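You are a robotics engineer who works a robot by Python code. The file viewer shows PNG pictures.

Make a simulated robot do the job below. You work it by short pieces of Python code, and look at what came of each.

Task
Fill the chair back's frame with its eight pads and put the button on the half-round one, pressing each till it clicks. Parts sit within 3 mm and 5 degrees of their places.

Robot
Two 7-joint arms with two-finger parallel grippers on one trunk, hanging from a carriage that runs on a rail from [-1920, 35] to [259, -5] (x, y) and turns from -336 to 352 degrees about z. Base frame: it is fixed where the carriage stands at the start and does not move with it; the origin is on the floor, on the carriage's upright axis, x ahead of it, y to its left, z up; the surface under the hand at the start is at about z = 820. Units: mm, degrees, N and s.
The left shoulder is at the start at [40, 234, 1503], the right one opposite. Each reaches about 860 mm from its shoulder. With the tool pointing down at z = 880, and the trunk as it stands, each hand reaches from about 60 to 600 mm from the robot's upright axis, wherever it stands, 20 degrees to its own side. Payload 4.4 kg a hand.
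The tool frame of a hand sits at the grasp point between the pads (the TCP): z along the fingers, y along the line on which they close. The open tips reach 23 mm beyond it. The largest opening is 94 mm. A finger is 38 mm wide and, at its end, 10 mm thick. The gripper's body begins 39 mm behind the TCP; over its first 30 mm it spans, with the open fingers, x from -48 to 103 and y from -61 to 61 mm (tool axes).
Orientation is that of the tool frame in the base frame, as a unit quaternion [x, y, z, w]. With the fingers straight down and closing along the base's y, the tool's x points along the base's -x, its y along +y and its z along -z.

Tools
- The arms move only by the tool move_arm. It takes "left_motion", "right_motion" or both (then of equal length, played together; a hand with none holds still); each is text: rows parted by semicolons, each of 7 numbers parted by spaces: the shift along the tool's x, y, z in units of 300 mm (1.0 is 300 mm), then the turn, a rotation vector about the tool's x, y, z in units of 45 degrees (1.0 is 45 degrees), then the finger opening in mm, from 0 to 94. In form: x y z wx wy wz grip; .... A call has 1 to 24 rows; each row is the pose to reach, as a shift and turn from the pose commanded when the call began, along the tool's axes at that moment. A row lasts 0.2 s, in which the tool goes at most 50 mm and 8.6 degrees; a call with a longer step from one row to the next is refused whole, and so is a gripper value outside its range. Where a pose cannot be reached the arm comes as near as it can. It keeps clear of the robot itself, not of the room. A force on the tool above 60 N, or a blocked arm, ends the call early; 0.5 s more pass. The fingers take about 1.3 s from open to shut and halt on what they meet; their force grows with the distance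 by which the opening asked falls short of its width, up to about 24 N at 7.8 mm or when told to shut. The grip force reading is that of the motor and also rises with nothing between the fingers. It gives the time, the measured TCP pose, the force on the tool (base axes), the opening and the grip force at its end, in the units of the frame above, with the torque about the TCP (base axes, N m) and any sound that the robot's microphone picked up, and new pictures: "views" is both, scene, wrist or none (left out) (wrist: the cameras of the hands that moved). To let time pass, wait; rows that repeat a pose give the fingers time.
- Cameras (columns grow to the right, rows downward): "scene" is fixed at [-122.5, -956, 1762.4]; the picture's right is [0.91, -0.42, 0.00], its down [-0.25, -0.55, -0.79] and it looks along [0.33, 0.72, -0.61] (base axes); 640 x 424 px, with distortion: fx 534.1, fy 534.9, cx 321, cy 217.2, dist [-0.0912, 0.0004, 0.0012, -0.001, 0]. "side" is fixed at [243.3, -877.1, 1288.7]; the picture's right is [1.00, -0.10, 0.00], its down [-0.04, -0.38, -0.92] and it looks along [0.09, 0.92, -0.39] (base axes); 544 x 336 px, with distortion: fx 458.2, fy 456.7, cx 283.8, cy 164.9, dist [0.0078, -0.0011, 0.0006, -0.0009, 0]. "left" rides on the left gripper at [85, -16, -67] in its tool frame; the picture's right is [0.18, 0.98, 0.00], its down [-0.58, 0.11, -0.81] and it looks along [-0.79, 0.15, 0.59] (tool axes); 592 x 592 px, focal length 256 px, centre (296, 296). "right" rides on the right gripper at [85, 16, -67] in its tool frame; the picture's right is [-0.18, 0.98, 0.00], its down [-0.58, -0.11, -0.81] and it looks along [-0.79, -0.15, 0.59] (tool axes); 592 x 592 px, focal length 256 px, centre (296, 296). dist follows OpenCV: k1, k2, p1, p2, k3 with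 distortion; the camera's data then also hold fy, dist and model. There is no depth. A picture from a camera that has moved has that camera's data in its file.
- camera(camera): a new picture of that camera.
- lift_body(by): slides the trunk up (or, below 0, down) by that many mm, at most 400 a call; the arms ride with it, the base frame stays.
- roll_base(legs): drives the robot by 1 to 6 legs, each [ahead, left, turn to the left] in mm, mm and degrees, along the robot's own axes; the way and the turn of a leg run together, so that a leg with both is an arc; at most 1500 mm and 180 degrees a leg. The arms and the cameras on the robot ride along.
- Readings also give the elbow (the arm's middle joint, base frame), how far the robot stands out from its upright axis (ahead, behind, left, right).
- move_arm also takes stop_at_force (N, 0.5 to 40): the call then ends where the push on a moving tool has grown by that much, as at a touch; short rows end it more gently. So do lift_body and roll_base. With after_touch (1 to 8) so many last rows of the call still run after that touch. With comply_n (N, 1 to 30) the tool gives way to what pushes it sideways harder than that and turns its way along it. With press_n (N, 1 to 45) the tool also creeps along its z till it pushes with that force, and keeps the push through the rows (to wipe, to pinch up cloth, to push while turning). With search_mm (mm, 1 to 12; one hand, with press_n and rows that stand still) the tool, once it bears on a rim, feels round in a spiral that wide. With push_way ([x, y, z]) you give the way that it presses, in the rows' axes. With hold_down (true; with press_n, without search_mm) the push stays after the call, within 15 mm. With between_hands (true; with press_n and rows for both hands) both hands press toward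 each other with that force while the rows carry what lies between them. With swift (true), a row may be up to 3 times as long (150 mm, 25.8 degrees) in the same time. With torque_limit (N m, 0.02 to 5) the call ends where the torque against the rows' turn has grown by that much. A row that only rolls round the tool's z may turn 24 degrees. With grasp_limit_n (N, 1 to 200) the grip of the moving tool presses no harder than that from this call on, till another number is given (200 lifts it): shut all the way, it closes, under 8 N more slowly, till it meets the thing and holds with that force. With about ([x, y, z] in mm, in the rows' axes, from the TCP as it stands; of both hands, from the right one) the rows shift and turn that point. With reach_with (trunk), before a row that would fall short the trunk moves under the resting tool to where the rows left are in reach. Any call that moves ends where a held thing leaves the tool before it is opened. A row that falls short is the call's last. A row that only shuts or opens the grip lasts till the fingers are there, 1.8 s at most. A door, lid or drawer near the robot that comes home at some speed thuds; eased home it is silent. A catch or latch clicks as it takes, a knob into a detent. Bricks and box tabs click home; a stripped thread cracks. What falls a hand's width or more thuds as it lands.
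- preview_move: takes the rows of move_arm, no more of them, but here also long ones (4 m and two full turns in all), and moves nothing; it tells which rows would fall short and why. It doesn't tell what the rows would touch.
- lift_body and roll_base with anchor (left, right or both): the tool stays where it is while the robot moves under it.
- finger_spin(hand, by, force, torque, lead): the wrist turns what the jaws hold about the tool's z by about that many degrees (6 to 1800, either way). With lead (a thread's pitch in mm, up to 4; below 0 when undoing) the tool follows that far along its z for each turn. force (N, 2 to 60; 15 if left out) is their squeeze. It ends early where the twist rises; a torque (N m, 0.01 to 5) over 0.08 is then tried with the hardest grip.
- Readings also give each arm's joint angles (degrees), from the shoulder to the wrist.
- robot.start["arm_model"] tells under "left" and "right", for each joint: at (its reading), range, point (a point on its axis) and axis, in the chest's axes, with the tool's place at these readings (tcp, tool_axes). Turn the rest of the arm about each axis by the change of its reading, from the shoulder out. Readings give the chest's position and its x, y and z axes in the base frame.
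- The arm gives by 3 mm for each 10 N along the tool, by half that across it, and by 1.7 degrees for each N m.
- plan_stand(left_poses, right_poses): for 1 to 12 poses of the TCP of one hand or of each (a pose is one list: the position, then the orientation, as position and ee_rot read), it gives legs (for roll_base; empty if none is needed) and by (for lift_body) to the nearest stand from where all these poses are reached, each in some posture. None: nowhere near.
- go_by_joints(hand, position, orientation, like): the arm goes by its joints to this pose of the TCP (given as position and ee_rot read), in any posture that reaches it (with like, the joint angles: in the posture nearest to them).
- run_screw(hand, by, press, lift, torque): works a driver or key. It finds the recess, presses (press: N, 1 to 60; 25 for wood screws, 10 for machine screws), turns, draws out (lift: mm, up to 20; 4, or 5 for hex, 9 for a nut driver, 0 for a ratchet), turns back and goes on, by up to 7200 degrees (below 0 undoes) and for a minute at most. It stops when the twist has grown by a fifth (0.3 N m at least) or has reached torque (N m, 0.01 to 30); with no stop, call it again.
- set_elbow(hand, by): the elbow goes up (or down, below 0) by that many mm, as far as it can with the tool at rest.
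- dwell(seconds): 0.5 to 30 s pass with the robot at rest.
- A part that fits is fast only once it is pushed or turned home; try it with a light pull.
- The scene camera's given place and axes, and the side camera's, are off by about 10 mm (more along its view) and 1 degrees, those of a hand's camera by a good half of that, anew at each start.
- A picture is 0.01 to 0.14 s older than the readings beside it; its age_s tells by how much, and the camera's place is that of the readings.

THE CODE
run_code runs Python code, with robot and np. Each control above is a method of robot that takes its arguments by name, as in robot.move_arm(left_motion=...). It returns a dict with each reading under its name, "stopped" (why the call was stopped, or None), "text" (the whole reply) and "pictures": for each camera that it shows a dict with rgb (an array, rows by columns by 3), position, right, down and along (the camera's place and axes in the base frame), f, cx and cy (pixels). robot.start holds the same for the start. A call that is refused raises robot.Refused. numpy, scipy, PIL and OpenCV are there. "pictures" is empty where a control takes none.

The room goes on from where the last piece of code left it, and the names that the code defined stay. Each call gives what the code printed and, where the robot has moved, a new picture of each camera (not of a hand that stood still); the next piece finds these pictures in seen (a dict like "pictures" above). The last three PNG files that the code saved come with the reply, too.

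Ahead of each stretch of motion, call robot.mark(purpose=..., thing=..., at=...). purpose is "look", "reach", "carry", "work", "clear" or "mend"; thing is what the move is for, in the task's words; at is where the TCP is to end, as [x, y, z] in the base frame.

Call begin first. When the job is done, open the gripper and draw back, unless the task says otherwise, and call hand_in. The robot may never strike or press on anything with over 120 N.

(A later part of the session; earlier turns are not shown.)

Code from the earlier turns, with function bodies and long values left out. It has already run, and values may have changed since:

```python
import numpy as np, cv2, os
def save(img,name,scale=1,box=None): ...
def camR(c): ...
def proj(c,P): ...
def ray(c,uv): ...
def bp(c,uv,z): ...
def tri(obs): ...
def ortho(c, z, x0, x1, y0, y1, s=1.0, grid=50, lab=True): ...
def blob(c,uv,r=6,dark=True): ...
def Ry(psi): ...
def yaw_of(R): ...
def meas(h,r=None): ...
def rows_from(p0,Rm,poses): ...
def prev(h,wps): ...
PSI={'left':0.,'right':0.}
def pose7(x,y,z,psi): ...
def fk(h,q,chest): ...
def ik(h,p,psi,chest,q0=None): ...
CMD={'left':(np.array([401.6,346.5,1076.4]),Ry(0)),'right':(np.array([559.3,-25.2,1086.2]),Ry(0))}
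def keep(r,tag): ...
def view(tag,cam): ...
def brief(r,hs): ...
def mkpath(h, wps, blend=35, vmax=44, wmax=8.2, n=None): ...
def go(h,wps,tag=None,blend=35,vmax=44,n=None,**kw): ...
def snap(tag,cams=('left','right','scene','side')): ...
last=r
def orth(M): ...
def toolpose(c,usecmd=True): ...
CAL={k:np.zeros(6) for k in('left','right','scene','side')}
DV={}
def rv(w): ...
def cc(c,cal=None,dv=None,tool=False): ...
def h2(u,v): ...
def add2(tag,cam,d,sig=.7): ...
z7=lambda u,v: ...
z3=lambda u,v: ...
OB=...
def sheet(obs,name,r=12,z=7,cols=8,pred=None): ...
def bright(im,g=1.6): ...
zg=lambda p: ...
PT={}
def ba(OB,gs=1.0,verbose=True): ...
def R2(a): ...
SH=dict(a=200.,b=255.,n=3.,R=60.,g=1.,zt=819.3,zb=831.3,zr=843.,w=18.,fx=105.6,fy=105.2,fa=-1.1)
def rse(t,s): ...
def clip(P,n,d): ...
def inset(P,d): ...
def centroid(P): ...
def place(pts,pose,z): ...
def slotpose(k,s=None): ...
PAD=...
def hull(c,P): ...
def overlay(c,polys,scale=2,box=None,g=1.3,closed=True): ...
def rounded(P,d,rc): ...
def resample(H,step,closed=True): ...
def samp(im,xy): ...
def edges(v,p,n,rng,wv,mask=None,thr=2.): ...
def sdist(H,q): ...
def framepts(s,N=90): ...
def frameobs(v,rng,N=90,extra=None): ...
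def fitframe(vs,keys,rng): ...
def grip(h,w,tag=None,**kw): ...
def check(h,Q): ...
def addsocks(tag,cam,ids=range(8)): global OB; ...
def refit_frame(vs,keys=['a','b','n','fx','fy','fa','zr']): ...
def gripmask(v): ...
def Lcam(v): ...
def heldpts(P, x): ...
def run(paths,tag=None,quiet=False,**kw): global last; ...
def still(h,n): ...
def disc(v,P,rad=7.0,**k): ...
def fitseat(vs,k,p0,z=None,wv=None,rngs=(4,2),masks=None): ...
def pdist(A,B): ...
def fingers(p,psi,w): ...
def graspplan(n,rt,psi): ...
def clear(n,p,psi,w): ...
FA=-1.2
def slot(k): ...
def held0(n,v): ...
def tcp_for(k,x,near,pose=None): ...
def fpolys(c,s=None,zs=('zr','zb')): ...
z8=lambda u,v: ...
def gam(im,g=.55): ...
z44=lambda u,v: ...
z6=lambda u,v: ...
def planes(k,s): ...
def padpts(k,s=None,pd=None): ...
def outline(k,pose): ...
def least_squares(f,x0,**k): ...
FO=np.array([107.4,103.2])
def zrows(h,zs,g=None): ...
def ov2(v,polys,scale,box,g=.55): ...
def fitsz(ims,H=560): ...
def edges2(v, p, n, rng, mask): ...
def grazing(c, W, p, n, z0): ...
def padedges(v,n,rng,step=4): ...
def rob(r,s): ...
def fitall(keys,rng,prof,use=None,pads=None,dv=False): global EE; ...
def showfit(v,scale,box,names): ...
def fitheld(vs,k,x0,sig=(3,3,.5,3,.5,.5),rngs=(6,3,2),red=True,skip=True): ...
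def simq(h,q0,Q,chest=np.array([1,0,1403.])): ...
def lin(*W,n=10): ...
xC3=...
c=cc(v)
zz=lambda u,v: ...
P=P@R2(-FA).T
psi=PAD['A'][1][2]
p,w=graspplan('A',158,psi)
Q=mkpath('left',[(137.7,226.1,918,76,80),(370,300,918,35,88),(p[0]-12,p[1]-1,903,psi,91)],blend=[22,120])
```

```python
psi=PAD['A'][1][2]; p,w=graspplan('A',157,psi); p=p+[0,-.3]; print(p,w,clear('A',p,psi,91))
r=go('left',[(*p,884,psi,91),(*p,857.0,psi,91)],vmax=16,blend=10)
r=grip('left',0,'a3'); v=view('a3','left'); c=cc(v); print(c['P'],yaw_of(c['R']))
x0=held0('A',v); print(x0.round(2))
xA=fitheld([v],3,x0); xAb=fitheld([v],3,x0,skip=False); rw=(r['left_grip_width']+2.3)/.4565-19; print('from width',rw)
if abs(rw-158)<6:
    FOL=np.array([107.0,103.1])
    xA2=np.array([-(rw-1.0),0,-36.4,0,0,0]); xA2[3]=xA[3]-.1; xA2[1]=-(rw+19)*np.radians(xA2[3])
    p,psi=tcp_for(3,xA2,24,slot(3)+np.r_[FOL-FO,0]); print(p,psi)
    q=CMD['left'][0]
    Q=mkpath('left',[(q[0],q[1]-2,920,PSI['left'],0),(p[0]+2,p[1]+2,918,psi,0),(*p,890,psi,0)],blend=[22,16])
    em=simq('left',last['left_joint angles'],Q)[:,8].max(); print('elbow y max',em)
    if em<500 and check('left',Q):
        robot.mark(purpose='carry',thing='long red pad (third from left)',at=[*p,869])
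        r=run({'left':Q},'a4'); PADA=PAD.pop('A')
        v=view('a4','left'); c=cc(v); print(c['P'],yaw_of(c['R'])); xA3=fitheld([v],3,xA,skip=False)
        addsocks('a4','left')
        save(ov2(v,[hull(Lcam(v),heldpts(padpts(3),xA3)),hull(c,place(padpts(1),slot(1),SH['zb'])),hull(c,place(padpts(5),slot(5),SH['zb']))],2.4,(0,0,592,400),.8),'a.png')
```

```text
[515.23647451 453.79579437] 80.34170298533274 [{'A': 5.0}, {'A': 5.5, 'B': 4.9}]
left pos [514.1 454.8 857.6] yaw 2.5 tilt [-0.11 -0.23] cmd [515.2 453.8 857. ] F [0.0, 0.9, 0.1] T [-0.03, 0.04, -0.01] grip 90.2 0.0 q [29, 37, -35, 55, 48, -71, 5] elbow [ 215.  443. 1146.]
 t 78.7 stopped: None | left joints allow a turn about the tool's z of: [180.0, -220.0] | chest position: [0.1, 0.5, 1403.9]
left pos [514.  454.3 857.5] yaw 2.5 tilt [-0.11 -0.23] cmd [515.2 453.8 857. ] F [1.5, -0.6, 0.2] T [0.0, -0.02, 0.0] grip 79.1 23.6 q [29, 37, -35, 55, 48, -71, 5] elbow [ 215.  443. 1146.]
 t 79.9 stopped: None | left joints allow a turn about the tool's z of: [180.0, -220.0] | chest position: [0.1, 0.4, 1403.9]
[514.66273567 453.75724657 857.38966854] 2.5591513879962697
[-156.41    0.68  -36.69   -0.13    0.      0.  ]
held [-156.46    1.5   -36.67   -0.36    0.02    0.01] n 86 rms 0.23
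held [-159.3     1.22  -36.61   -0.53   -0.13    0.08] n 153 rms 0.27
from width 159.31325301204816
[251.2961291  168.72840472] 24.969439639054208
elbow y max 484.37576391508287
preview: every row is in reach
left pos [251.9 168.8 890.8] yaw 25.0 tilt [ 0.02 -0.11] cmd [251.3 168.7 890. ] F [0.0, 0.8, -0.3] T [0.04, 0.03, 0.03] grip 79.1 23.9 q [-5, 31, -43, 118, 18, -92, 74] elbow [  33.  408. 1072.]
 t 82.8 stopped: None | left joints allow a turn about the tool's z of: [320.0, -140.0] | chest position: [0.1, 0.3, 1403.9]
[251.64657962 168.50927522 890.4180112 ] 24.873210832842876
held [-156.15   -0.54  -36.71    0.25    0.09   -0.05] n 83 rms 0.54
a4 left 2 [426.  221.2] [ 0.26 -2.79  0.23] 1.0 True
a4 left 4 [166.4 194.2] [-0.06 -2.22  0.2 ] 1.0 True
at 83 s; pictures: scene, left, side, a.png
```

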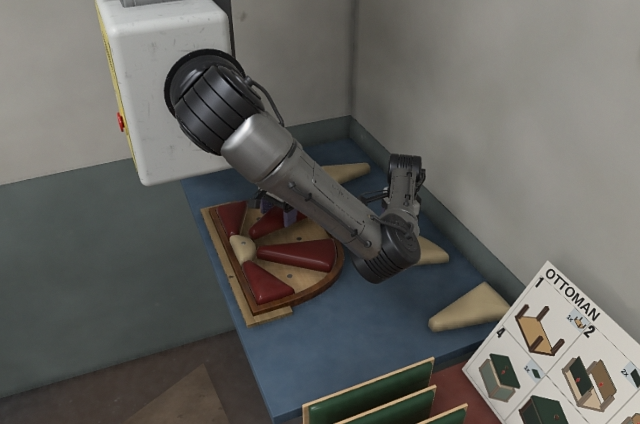

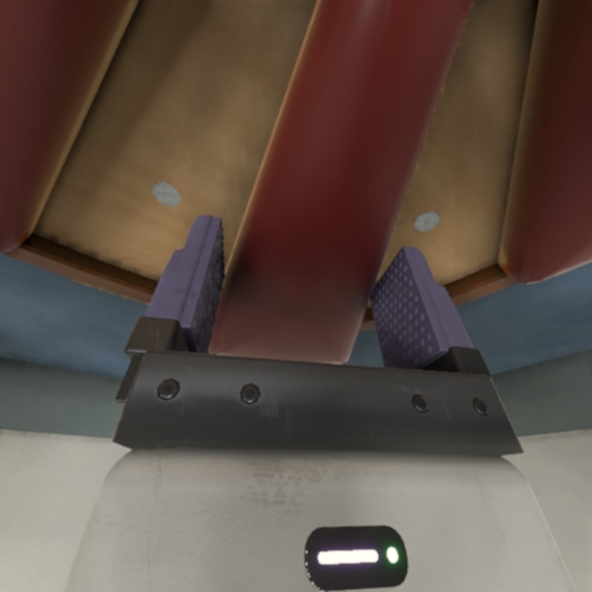

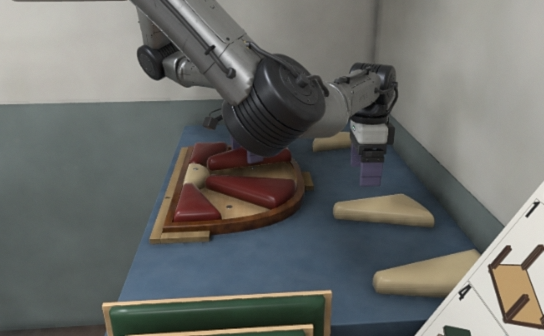

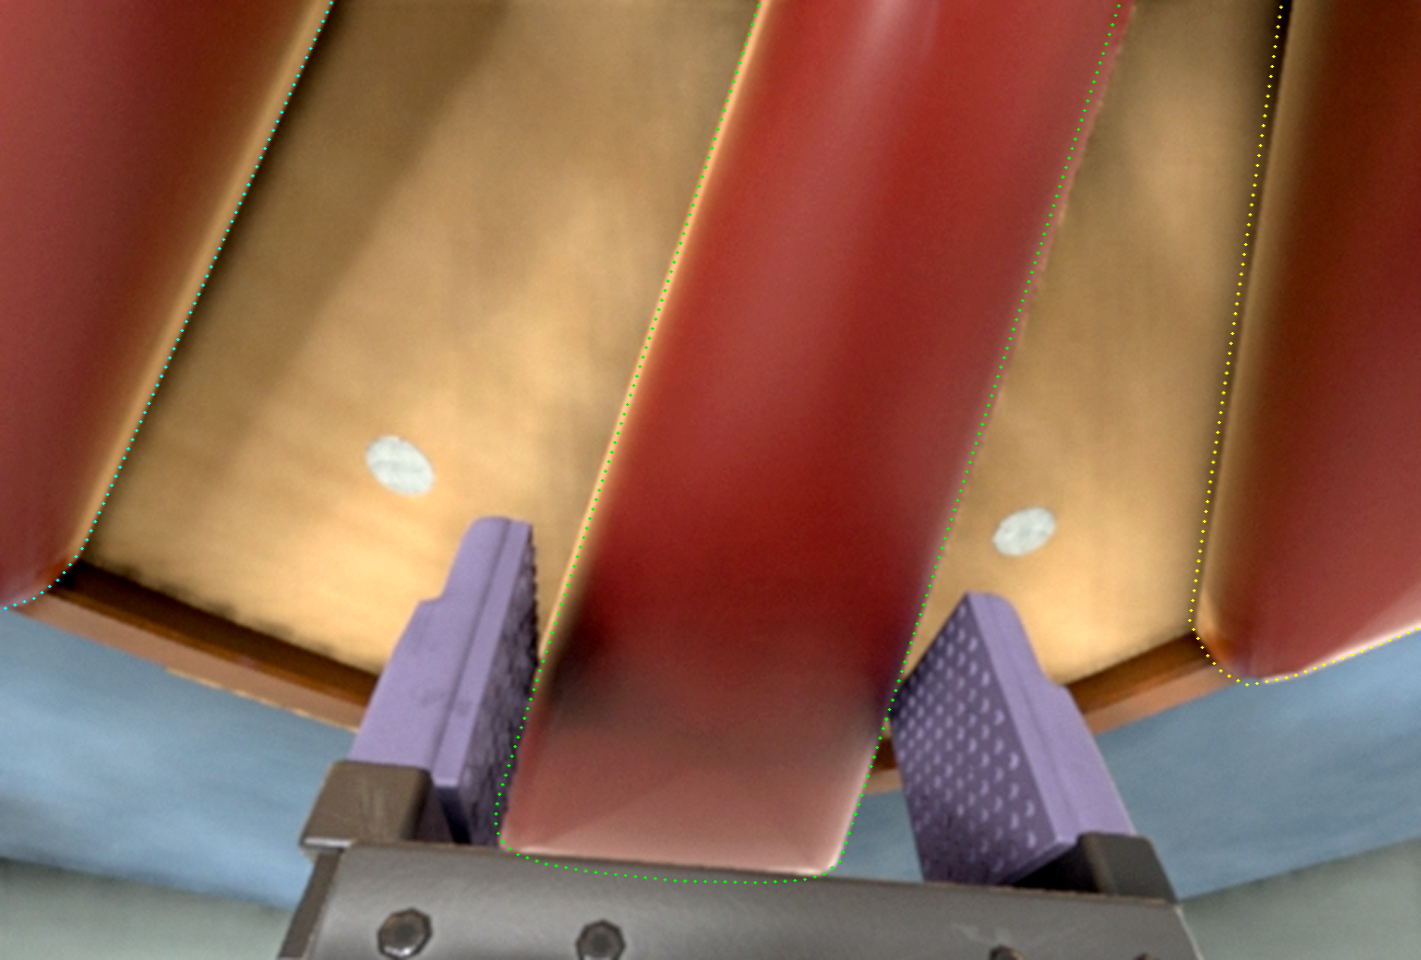

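```python
addsocks('c5','left'); OB.append(('c4','left','s3',np.array([12.2,135.5]),.5))
ba(OB,gs=1.5,verbose=False)
for k in CAL: print(k,CAL[k].round(2))
for k in (('c4','left'),('c5','left'),('a4','left')): print(k,DV[k].round(2),cc(view(*k))['P'].round(1),[(o[2],(proj(cc(view(*k)),PT[o[2]])-o[3]).round(1)) for o in OB if o[:2]==k])
print({n:PT[n].round(1).tolist() for n in PT if n[0]=='s'})
xAb=fitheld([view('a3','left')],3,xAb,skip=False); xC3=fitheld([view('c4','left')],1,xC3,skip=False)
save(np.hstack([ov2(view(t,'left'),[hull(Lcam(view(t,'left')),heldpts(padpts(3),xAb))],2.5,(190,0,490,390),.6) for t in('a3','a4')]),'a.png')
print('C seat origin',np.array([137.8,226.3])+R2(76.1)@xC3[:2],76.1+xC3[3])
print('A origin at command',CMD['left'][0][:2]+R2(PSI['left'])@xAb[:2],PSI['left']+xAb[3])
```

```text
c5 left 2 [165.7 250.7] [ 0.06 -2.14  0.04] 1.0 True
left [ 3.61 -6.74  1.32 -0.55 -0.17  0.21]
right [-4.31  3.36  7.16  0.26  0.33 -0.43]
scene [ 11.09  17.71 -12.26  -0.17   0.58   0.52]
side [-2.06 -2.57  0.89  0.38  0.1  -0.11]
('c4', 'left') [ 0.63 -0.26 -0.06 -0.02 -0.02 -0.  ] [138.7 226.6 890.5] [('s2', array([-0.1, -0.1])), ('s3', array([0.1, 0.2]))]
('c5', 'left') [-0.16  0.38  0.19  0.01 -0.01  0.02] [137.2 226.6 868.1] [('s2', array([0. , 0.1]))]
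('a4', 'left') [ 0.26  0.27  0.58  0.02 -0.01 -0.  ] [251.9 168.8 891. ] [('s2', array([0. , 0.1])), ('s4', array([-0.,  0.]))]
{'s0': [131.6, 103.0, 832.9], 's1': [143.3, 245.9, 832.9], 's2': [213.1, 227.6, 832.8], 's3': [267.0, 176.3, 832.9], 's4': [284.1, 99.9, 832.9], 's5': [264.1, 24.1, 832.9], 's6': [208.5, -25.1, 832.9], 's7': [138.3, -40.4, 832.9], 'sb1': [173.0, -138.5, 833.1], 'sp1': [321.7, -245.8, 820.7], 'sp2': [339.9, -199.9, 820.6]}
held [-159.37    1.32  -36.59   -0.6    -0.33    0.14] n 151 rms 0.22
held [-125.19   -0.69  -35.73   -0.06   -0.14   -0.17] n 129 rms 0.33
C seat origin [108.39197115 104.61486965] 76.04168689742592
A origin at command [106.26439159 102.64761734] 24.36937999782708
at 83 s; pictures: a.png
```

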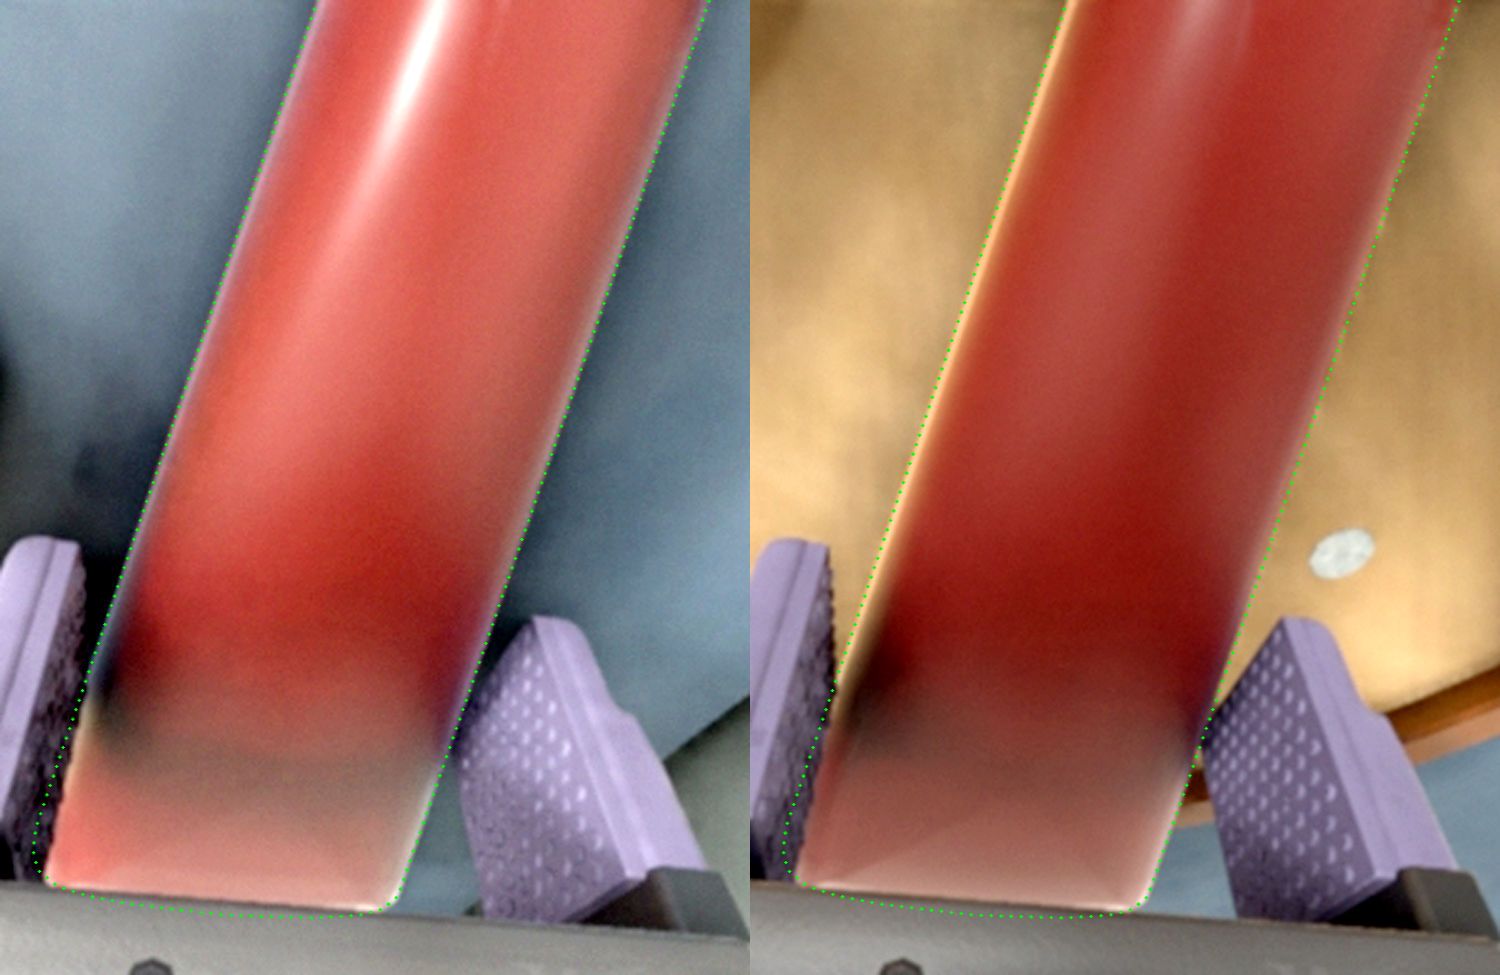

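```python
r=run(zrows('left',(887,884,881,878,875,872,869,866)),'a5',stop_at_force=6)
print(cc(view('a5','left'))['P'])
```

```text
left pos [251.  169.5 869.5] yaw 24.8 tilt [-0.09 -0.14] cmd [251.3 168.7 869.5] F [0.7, 0.2, -2.3] T [-0.02, 0.03, -0.02] grip 79.1 23.6 q [-5, 31, -44, 115, 18, -88, 74] elbow [  33.  408. 1072.]
 t 85.1 stopped: stopped in row 8 (left hand): the force on the tool changed by as much as was asked; the commanded pose now lies on the row's line, as far along as the tool got | left joints allow a turn about the tool's z of: [320.0, -140.0] | chest position: [0.1, 0.4, 1404.0] | heard: snap | stopped in row 8 (left hand): the force on the tool changed by as much as was asked; the commanded pose now lies on the row's line, as far along as the tool got
[251.24217215 169.06084479 869.51613343]
at 85 s; pictures: scene, left, side
```

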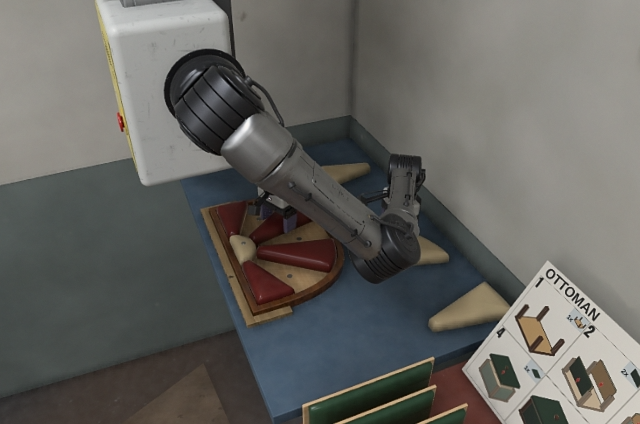

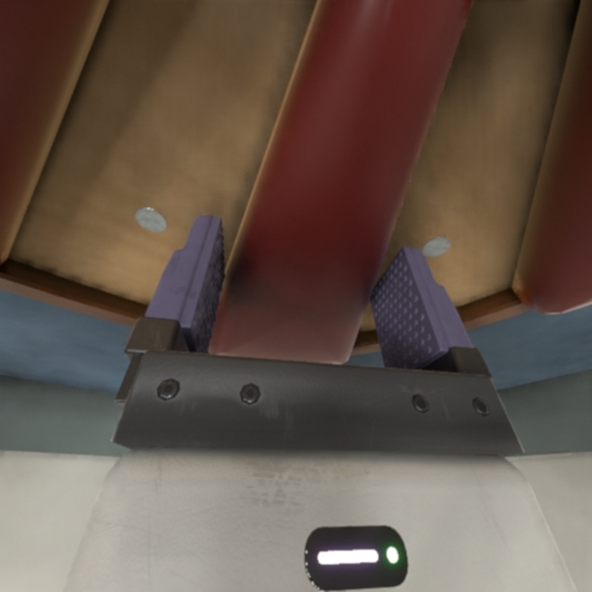

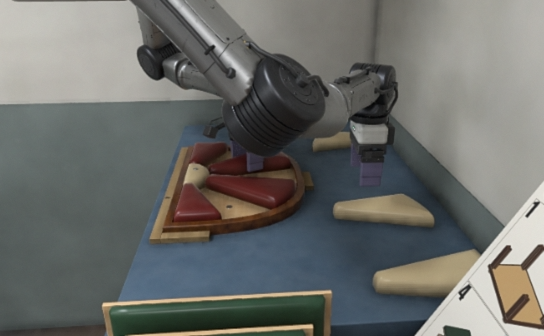

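```python
robot.mark(purpose='work',thing='long red pad (third from left)',at=[251.3,168.7,869])
r=run(zrows('left',(867,865)))
psi=PAD['B'][1][2]-180; pB,w=graspplan('B',144,psi); print(pB,w)
robot.mark(purpose='clear',thing='long red pad (third from left)',at=[251.3,168.7,925])
r=run({'left':np.array([[*CMD['left'][0][:2],869,PSI['left'],g] for g in (0,88)])})
Q=mkpath('left',[(251.3,168.7,925,PSI['left'],88),(pB[0]-32,pB[1]+1,925,psi,88)],blend=25)
em=simq('left',last['left_joint angles'],Q)[:,8].max(); print('elbow y',em)
if check('left',Q) and em<500:
    robot.mark(purpose='reach',thing='cream pad (second from right)',at=[*pB,860])
    r=run({'left':Q},'b1'); snap('b1b',('right',))
    old={n:PAD[n][1].copy() for n in 'EB'}
    for rng in (6,3): rep=fitall([],rng,False,use={('b1','left'):'B',('e1','right'):'E',('b1b','right'):'E'})
    for n in 'EB': print(n,old[n].round(1),PAD[n][1].round(1))
    save(np.hstack([showfit(('b1','left'),2.5,(130,0,480,340),'B'),showfit(('e1','right'),2.5,(180,0,420,340),'E')]),'a.png')
```

```text
left pos [250.9 169.4 869.4] yaw 24.8 tilt [ 0.14 -0.09] cmd [251.3 168.7 865. ] F [-4.7, 1.2, 13.1] T [0.0, -0.11, 0.03] grip 79.0 24.0 q [-5, 31, -44, 114, 18, -88, 74] elbow [  32.  407. 1072.]
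 t 85.7 stopped: None | left joints allow a turn about the tool's z of: [320.0, -140.0] | chest position: [-0.0, 0.8, 1404.1]
[539.06926723 347.43267984] 74.40737265118898
left pos [251.  169.4 869.4] yaw 24.8 tilt [ 0.14 -0.09] cmd [251.3 168.7 869. ] F [0.5, -0.3, -0.2] T [0.0, -0.01, 0.01] grip 88.0 0.1 q [-5, 31, -44, 115, 18, -88, 74] elbow [  33.  411. 1070.]
 t 86.7 stopped: None | left joints allow a turn about the tool's z of: [320.0, -140.0] | chest position: [0.4, 0.4, 1403.8]
elbow y 458.8695873855736
preview: every row is in reach
left pos [506.9 347.4 923.5] yaw -2.7 tilt [-0.12 -0.23] cmd [507.1 348.4 925. ] F [-0.6, 0.2, -0.3] T [-0.02, 0.0, 0.03] grip 88.0 0.0 q [27, 38, -38, 80, 46, -84, 19] elbow [ 199.  448. 1139.]
 t 89.2 stopped: None | left joints allow a turn about the tool's z of: [200.0, -210.0] | chest position: [0.2, 0.3, 1403.8]
E [367.8 -62.6  -3.5] [366.2 -62.4  -3.4]
B [682.9 340.5 177.3] [681.3 341.3 178. ]
at 89 s; pictures: scene, left, side, a.png
```

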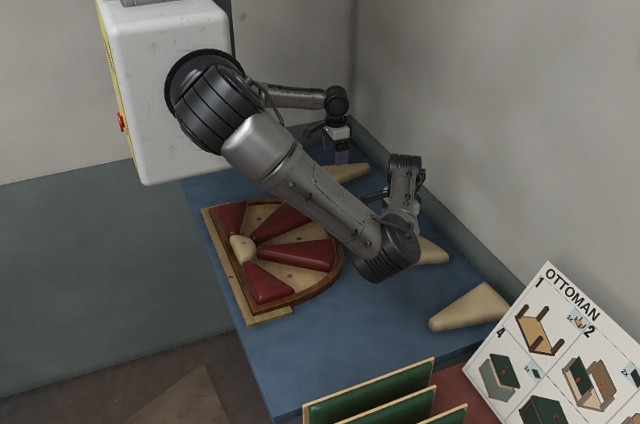

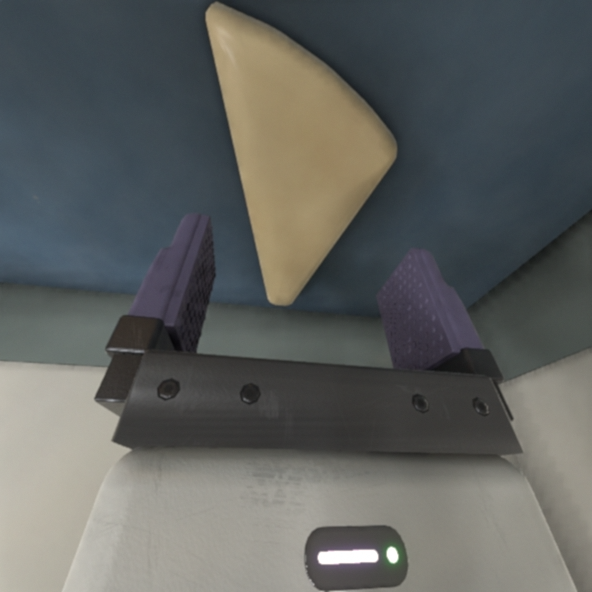

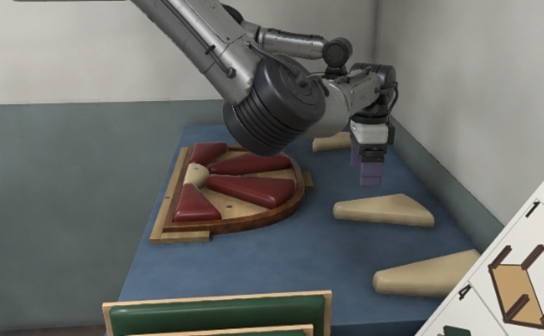

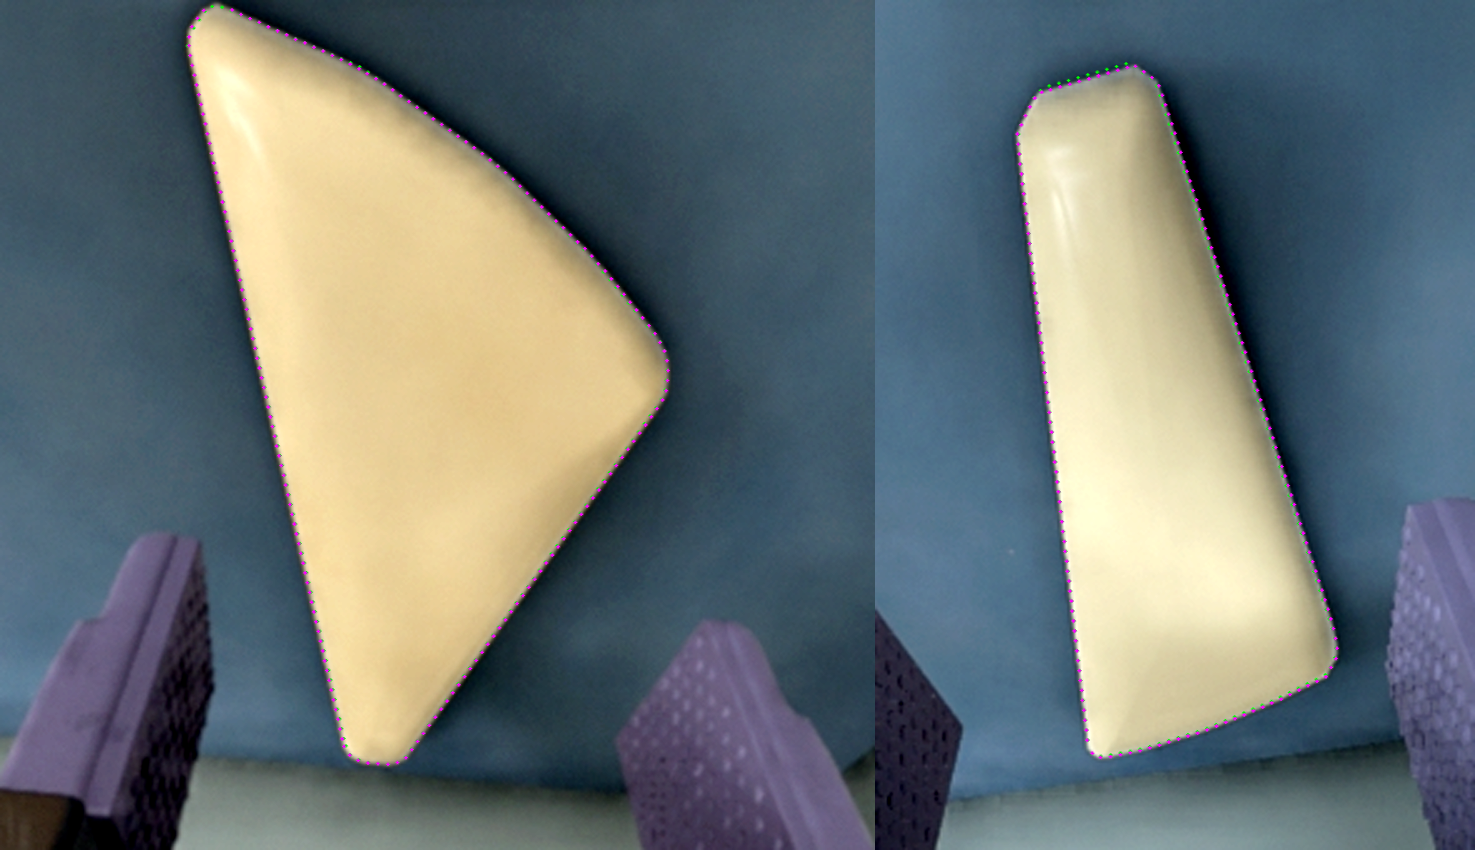

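```python
psi=PAD['E'][1][2]; p,w=graspplan('E',145,psi); print(p,w)
robot.mark(purpose='reach',thing='cream pad (second from left)',at=[*p,859.5])
r=go('right',[(*p,890,psi,86),(*p,859.5,psi,86)],vmax=22,blend=14)
r=grip('right',0,'e3'); v=view('e3','right'); c=cc(v); print(c['P'],yaw_of(c['R']))
x0=held0('E',v); print(x0.round(2))
xE=fitheld([v],2,x0,skip=False); rw=(r['right_grip_width']+2.3)/.4565-19; print('from width',rw)
if abs(rw-146)<6:
    xE2=np.array([-((rw-.3)+(-x0[0]+1.3))/2,0,-38.8,xE[3],0,0]); xE2[1]=-(rw+19)*np.radians(xE2[3])
    p,psi=tcp_for(2,xE2,50,slot(2)+np.r_[FOL-FO,0]); print(xE2,p,psi)
    q=CMD['right'][0]
    Q=mkpath('right',[(q[0]-2,q[1]+2,928,PSI['right'],0),(p[0]+4,p[1]-4,926,psi,0),(*p,908,psi,0)],blend=[22,12])
    if check('right',np.vstack([Q,[*p,885,psi,0]])):
        robot.mark(purpose='carry',thing='cream pad (second from left)',at=[*p,891])
        r=run({'right':Q},'e4'); PADE=PAD.pop('E')
        v=view('e4','right'); c=cc(v); print(c['P'],yaw_of(c['R'])); xE3=fitheld([v],2,xE,skip=False,sig=(3,3,.5,3,3,.5),rngs=(4,2))
        save(ov2(v,[hull(Lcam(v),heldpts(padpts(2),xE)),hull(c,place(padpts(1),slot(1),SH['zb'])),hull(c,place(padpts(3),slot(3),SH['zb']))],2.4,(0,0,592,400),.8),'a.png')
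```

```text
[510.92402306 -71.08590583] 74.8638595999692
right pos [509.9 -71.2 859.6] yaw -3.3 tilt [-0.23  0.01] cmd [510.9 -71.1 859.5] F [0.9, -0.8, 0.2] T [-0.02, 0.02, 0.02] grip 85.9 0.0 q [39, 12, -66, 64, 42, -76, 50] elbow [ 286. -283. 1120.]
 t 90.6 stopped: None | right joints allow a turn about the tool's z of: [150.0, -230.0] | chest position: [0.4, 0.4, 1403.8]
right pos [509.9 -71.6 863.5] yaw -3.3 tilt [0.12 0.11] cmd [510.9 -71.1 859.5] F [-3.6, 0.2, 9.6] T [-0.09, -0.12, 0.04] grip 65.8 22.8 q [39, 12, -66, 64, 42, -76, 51] elbow [ 286. -284. 1123.]
 t 92.2 stopped: None | right joints allow a turn about the tool's z of: [150.0, -230.0] | chest position: [0.4, 0.3, 1403.8]
[510.58877741 -71.03553971 863.20219183] -3.29141911728871
[-144.66    0.29  -42.5    -0.13    0.      0.  ]
held [-142.81    0.84  -42.38   -0.18   -0.18    0.1 ] n 172 rms 0.15
from width 130.1785323110624
at 92 s; pictures: scene, right, side
```

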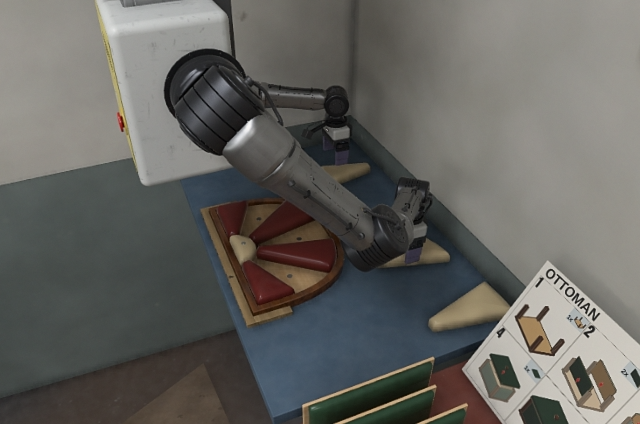

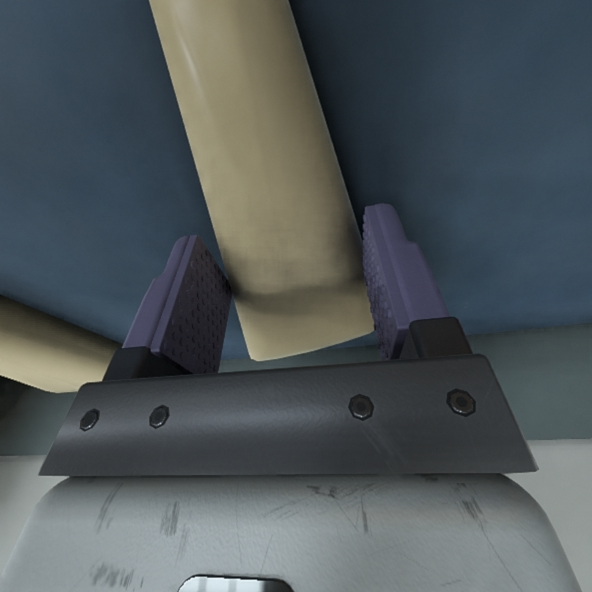

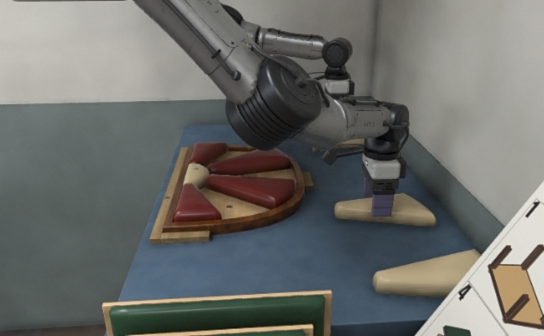

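```python
psi=PSI['right']; p=CMD['right'][0][:2]+R2(psi)@[1.5,0]
robot.mark(purpose='mend',thing='cream pad (second from left)',at=[*p,856.3])
r=grip('right',82)
r=run({'right':np.array([[*p,856.3,psi,82]])},'e3a')
r=grip('right',0,'e3b'); v=view('e3b','right'); c=cc(v); print(c['P'],yaw_of(c['R']))
x0=held0('E',v); x0[0]+=1.8; print(x0.round(2))
xE=fitheld([v],2,x0,skip=False); rw=(r['right_grip_width']+2.3)/.4565-19; print('from width',rw)
```

```text
right pos [510.2 -71.4 863.7] yaw -3.3 tilt [0.23 0.11] cmd [510.9 -71.1 859.5] F [-0.5, -0.7, -0.4] T [0.01, -0.01, 0.02] grip 81.9 0.0 q [39, 12, -66, 65, 41, -76, 51] elbow [ 282. -290. 1126.]
 t 93.4 stopped: None | right joints allow a turn about the tool's z of: [150.0, -240.0] | chest position: [0.5, 0.4, 1403.7]
right pos [512.  -72.6 856.9] yaw -3.3 tilt [0.12 0.11] cmd [512.4 -71.2 856.3] F [0.4, -0.4, -0.6] T [0.01, -0.02, 0.0] grip 81.9 0.1 q [39, 12, -66, 63, 41, -76, 50] elbow [ 284. -283. 1123.]
 t 94.0 stopped: None | right joints allow a turn about the tool's z of: [150.0, -230.0] | chest position: [0.4, 0.4, 1403.8]
right pos [511.9 -72.5 856.9] yaw -3.3 tilt [-0.   -0.11] cmd [512.4 -71.2 856.3] F [-0.2, -0.5, -0.3] T [0.01, -0.02, -0.02] grip 70.9 24.1 q [39, 12, -66, 63, 41, -76, 50] elbow [ 284. -281. 1122.]
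 t 95.3 stopped: None | right joints allow a turn about the tool's z of: [150.0, -230.0] | chest position: [0.4, 0.4, 1403.8]
[511.74580362 -71.83678386 856.44707663] -3.2768094105780103
[-144.06    1.06  -35.75   -0.14    0.      0.  ]
held [-141.29    1.07  -35.87   -0.22   -0.08    0.01] n 172 rms 0.15
from width 141.35049288061336
at 95 s; pictures: scene, right, side
```

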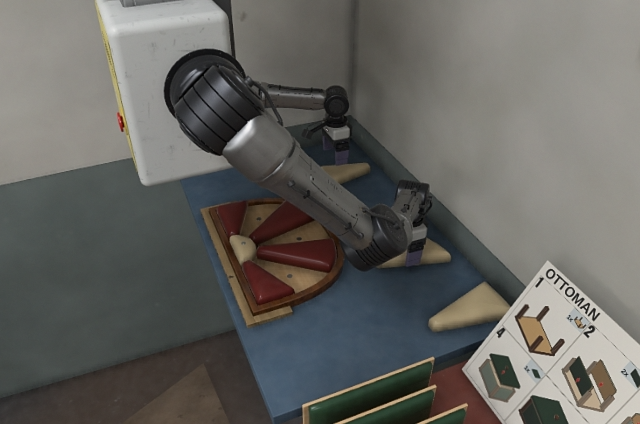

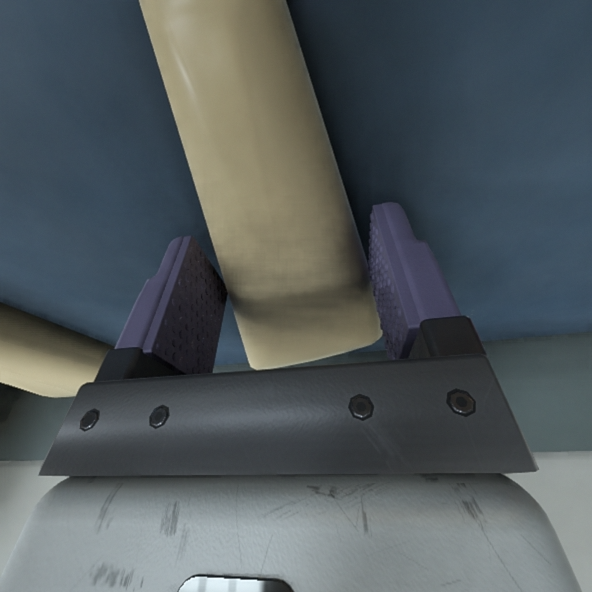

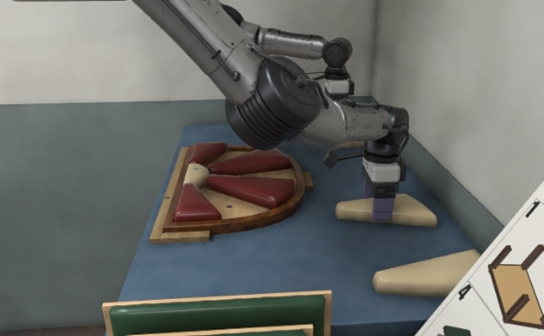

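```python
xE2=np.array([-141.0,0.8,-35.8,xE[3],0,0])
p,psi=tcp_for(2,xE2,50,slot(2)+np.r_[FOL-FO,0]); print(xE2,p,psi)
q=CMD['right'][0]
Q=mkpath('right',[(q[0]-2,q[1]+2,926,PSI['right'],0),(p[0]+4,p[1]-4,924,psi,0),(*p,907,psi,0)],blend=[22,12])
if check('right',np.vstack([Q,[*p,885,psi,0]])):
    robot.mark(purpose='carry',thing='cream pad (second from left)',at=[*p,891])
    r=run({'right':Q},'e4'); PADE=PAD.pop('E')
    v=view('e4','right'); c=cc(v); print(c['P'],yaw_of(c['R'])); xE3=fitheld([v],2,xE,skip=False,sig=(3,3,.5,3,3,.5),rngs=(4,2))
    save(ov2(v,[hull(Lcam(v),heldpts(padpts(2),xE)),hull(c,place(padpts(1),slot(1),SH['zb'])),hull(c,place(padpts(3),slot(3),SH['zb']))],2.4,(0,0,592,400),.8),'a.png')
```

```text
[-141.           0.8        -35.8         -0.2187753    0.           0.       ] [197.53175166 211.46089125] 50.44734672515927
preview: every row is in reach
right pos [195.9 209.2 906.5] yaw 50.4 tilt [-0.36 -0.04] cmd [197.5 211.5 907. ] F [1.5, -0.7, 0.2] T [-0.02, -0.01, -0.02] grip 70.9 24.3 q [32, -14, -97, 80, 34, -89, 47] elbow [ 224. -112. 1099.]
 t 98.4 stopped: None | right joints allow a turn about the tool's z of: [0.0, -240.0] | chest position: [0.4, 0.4, 1403.8]
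[196.03333784 208.98116478 907.17003593] 50.50422644975659
held [-141.4     1.04  -35.86   -0.22   -0.07    0.07] n 169 rms 0.14
at 98 s; pictures: scene, right, side, a.png
```

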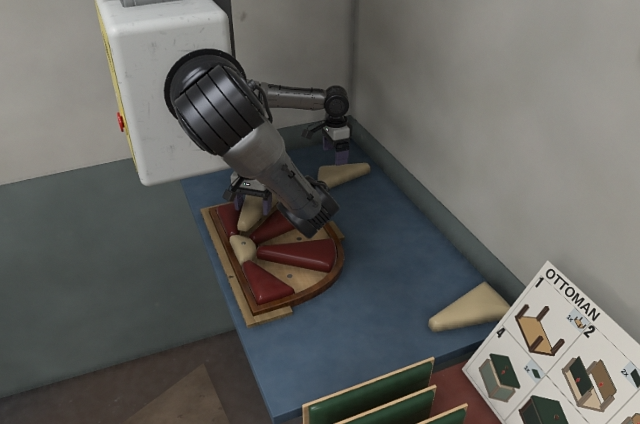

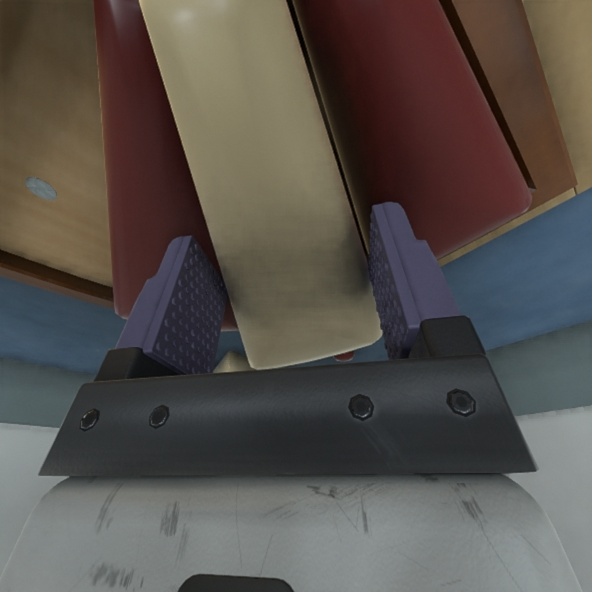

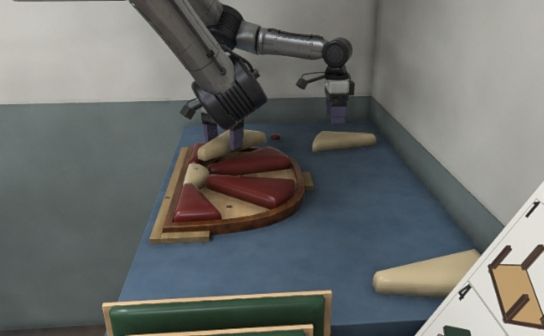

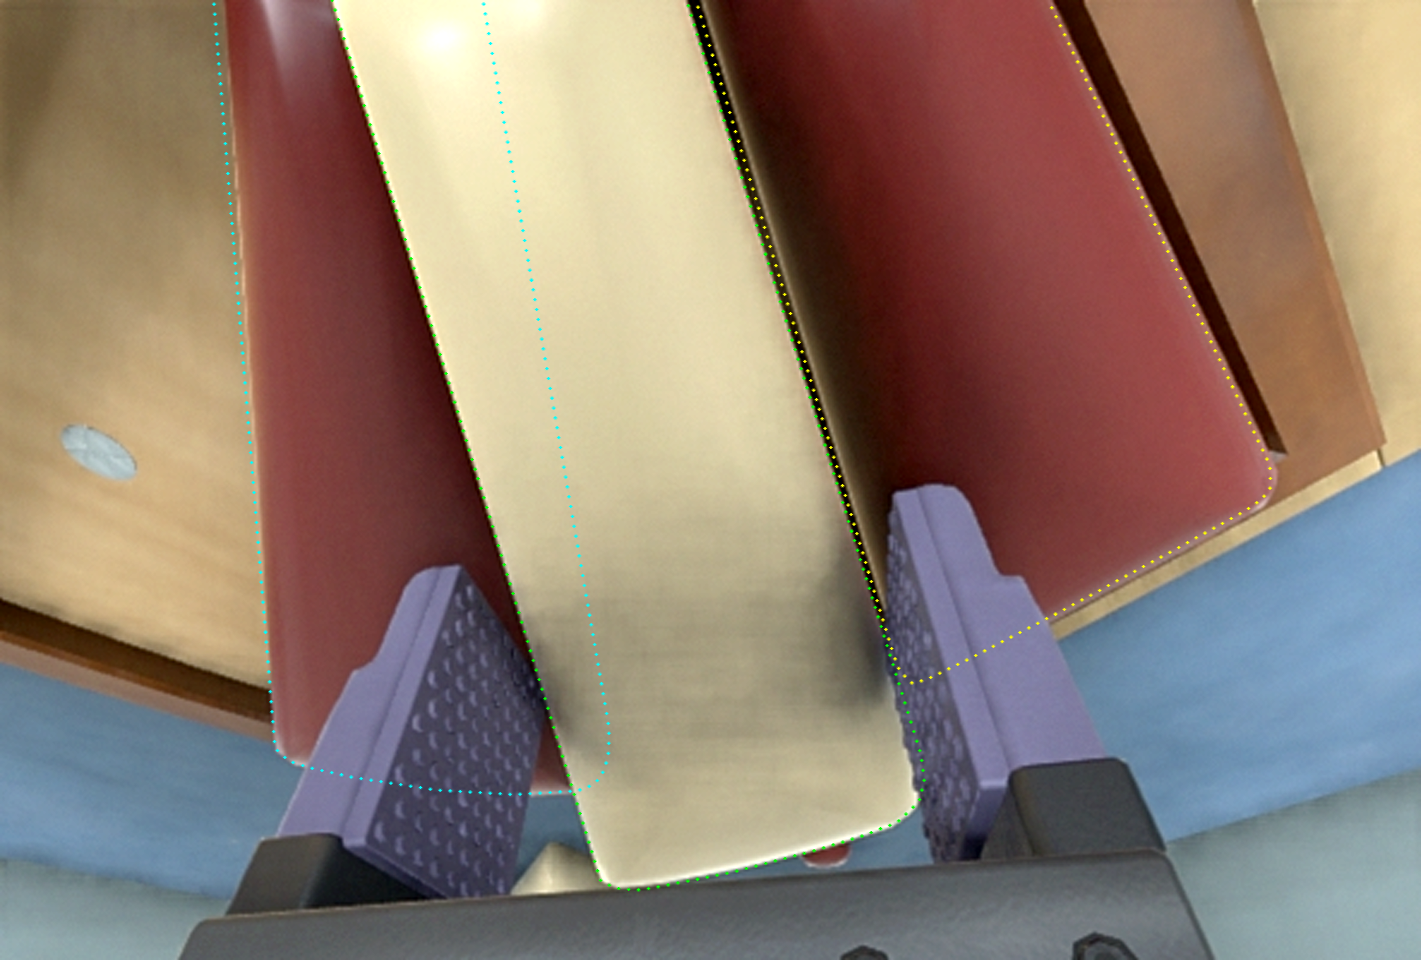

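```python
def sockoff(v,ids):
    out=[]
    for i in ids:
        o=disc(v,PT['s%d'%i],rng=6)
        if o is not None and o[2]>.7: out.append((bp(cc(v),o[0],PT['s%d'%i][2])-PT['s%d'%i])[:2]); print('socket',i,'seen off by',out[-1].round(1))
    return out
sockoff(view('e4','right'),[4])
p=CMD['right'][0][:2]+[0.3,0.8]
r=run({'right':np.array([[*p,z,PSI['right'],0] for z in (904,900.5,897)])},'e5',stop_at_force=5)
v=view('e5','right'); print(toolpose(v,False)[0],yaw_of(cc(v)['R'])); sockoff(v,[4])
```

```text
socket 4 seen off by [-0.5  0. ]
right pos [196.3 211.  898.7] yaw 50.4 tilt [-0.26  0.01] cmd [197.8 212.3 897. ] F [0.1, 0.3, -0.5] T [-0.03, 0.02, 0.0] grip 70.9 24.2 q [34, -14, -100, 78, 36, -86, 49] elbow [ 233. -112. 1108.]
 t 99.5 stopped: None | right joints allow a turn about the tool's z of: [0.0, -240.0] | chest position: [0.5, 0.4, 1403.6]
[196.98471576 211.25572959 899.1991835 ] 50.46032157263575
socket 4 seen off by [1.5 0.2]
at 99 s; pictures: scene, right, side
```

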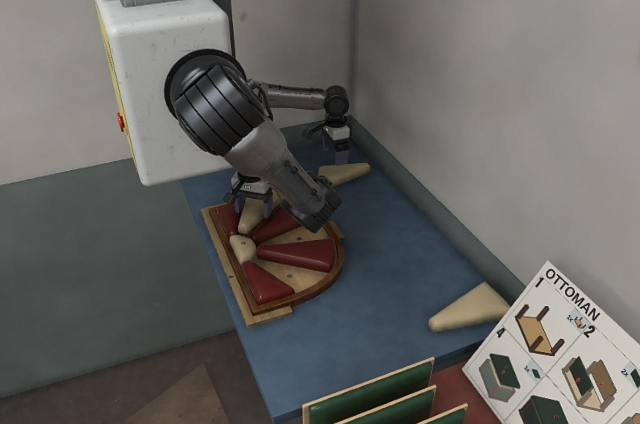

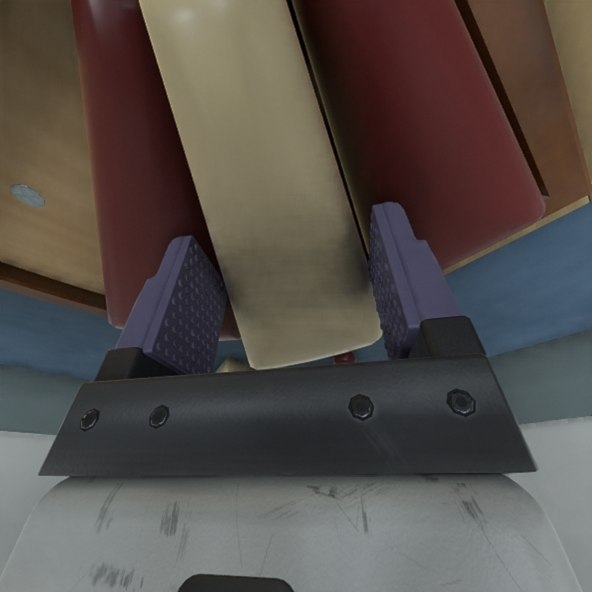

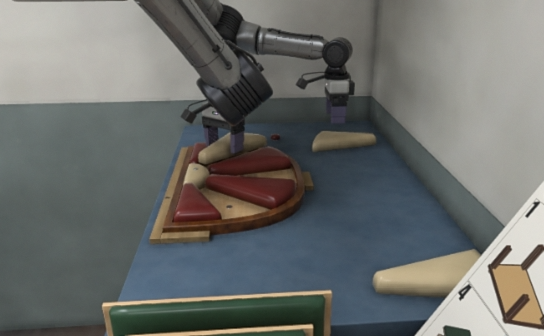

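```python
p=CMD['right'][0][:2]+[0.4,0.2]
r=run({'right':np.array([[*p,z,PSI['right'],0] for z in (894,891.5,889.5)])},'e6',stop_at_force=4)
v=view('e6','right'); print(toolpose(v,False)[0]); sockoff(v,[4])
if np.linalg.norm(toolpose(v,False)[0]-[197.5,211.5,890])<2.5:
    r=grip('right',79,'e7')
    snap('e7b',('scene','side'))
    save(np.vstack([ov2(view('e7b',k),[hull(cc(view('e7b',k)),place(padpts(2),slot(2),SH['zb']))],7,b,.8) for k,b in (('scene',(195,180,355,260)),('side',(160,125,320,195)))]),'b.png')
```

```text
right pos [196.9 211.9 890.9] yaw 50.4 tilt [-0.41 -0.2 ] cmd [198.2 212.5 889.5] F [-0.1, 0.8, -0.6] T [0.01, 0.04, -0.02] grip 70.9 24.0 q [33, -15, -100, 77, 36, -85, 48] elbow [ 229. -108. 1104.]
 t 100.4 stopped: None | right joints allow a turn about the tool's z of: [0.0, -230.0] | chest position: [0.4, 0.4, 1403.6]
[197.12694903 211.64822935 890.78736441]
socket 4 seen off by [-0.9  0.4]
right pos [196.7 211.8 890.8] yaw 50.4 tilt [-0.41 -0.2 ] cmd [198.2 212.5 889.5] F [0.5, -0.5, -0.1] T [0.0, -0.02, 0.01] grip 78.9 0.0 q [33, -15, -100, 77, 36, -85, 48] elbow [ 230. -110. 1102.]
 t 101.2 stopped: None | right joints allow a turn about the tool's z of: [0.0, -230.0] | chest position: [0.4, 0.4, 1403.6]
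at 101 s; pictures: scene, right, side, b.png
```

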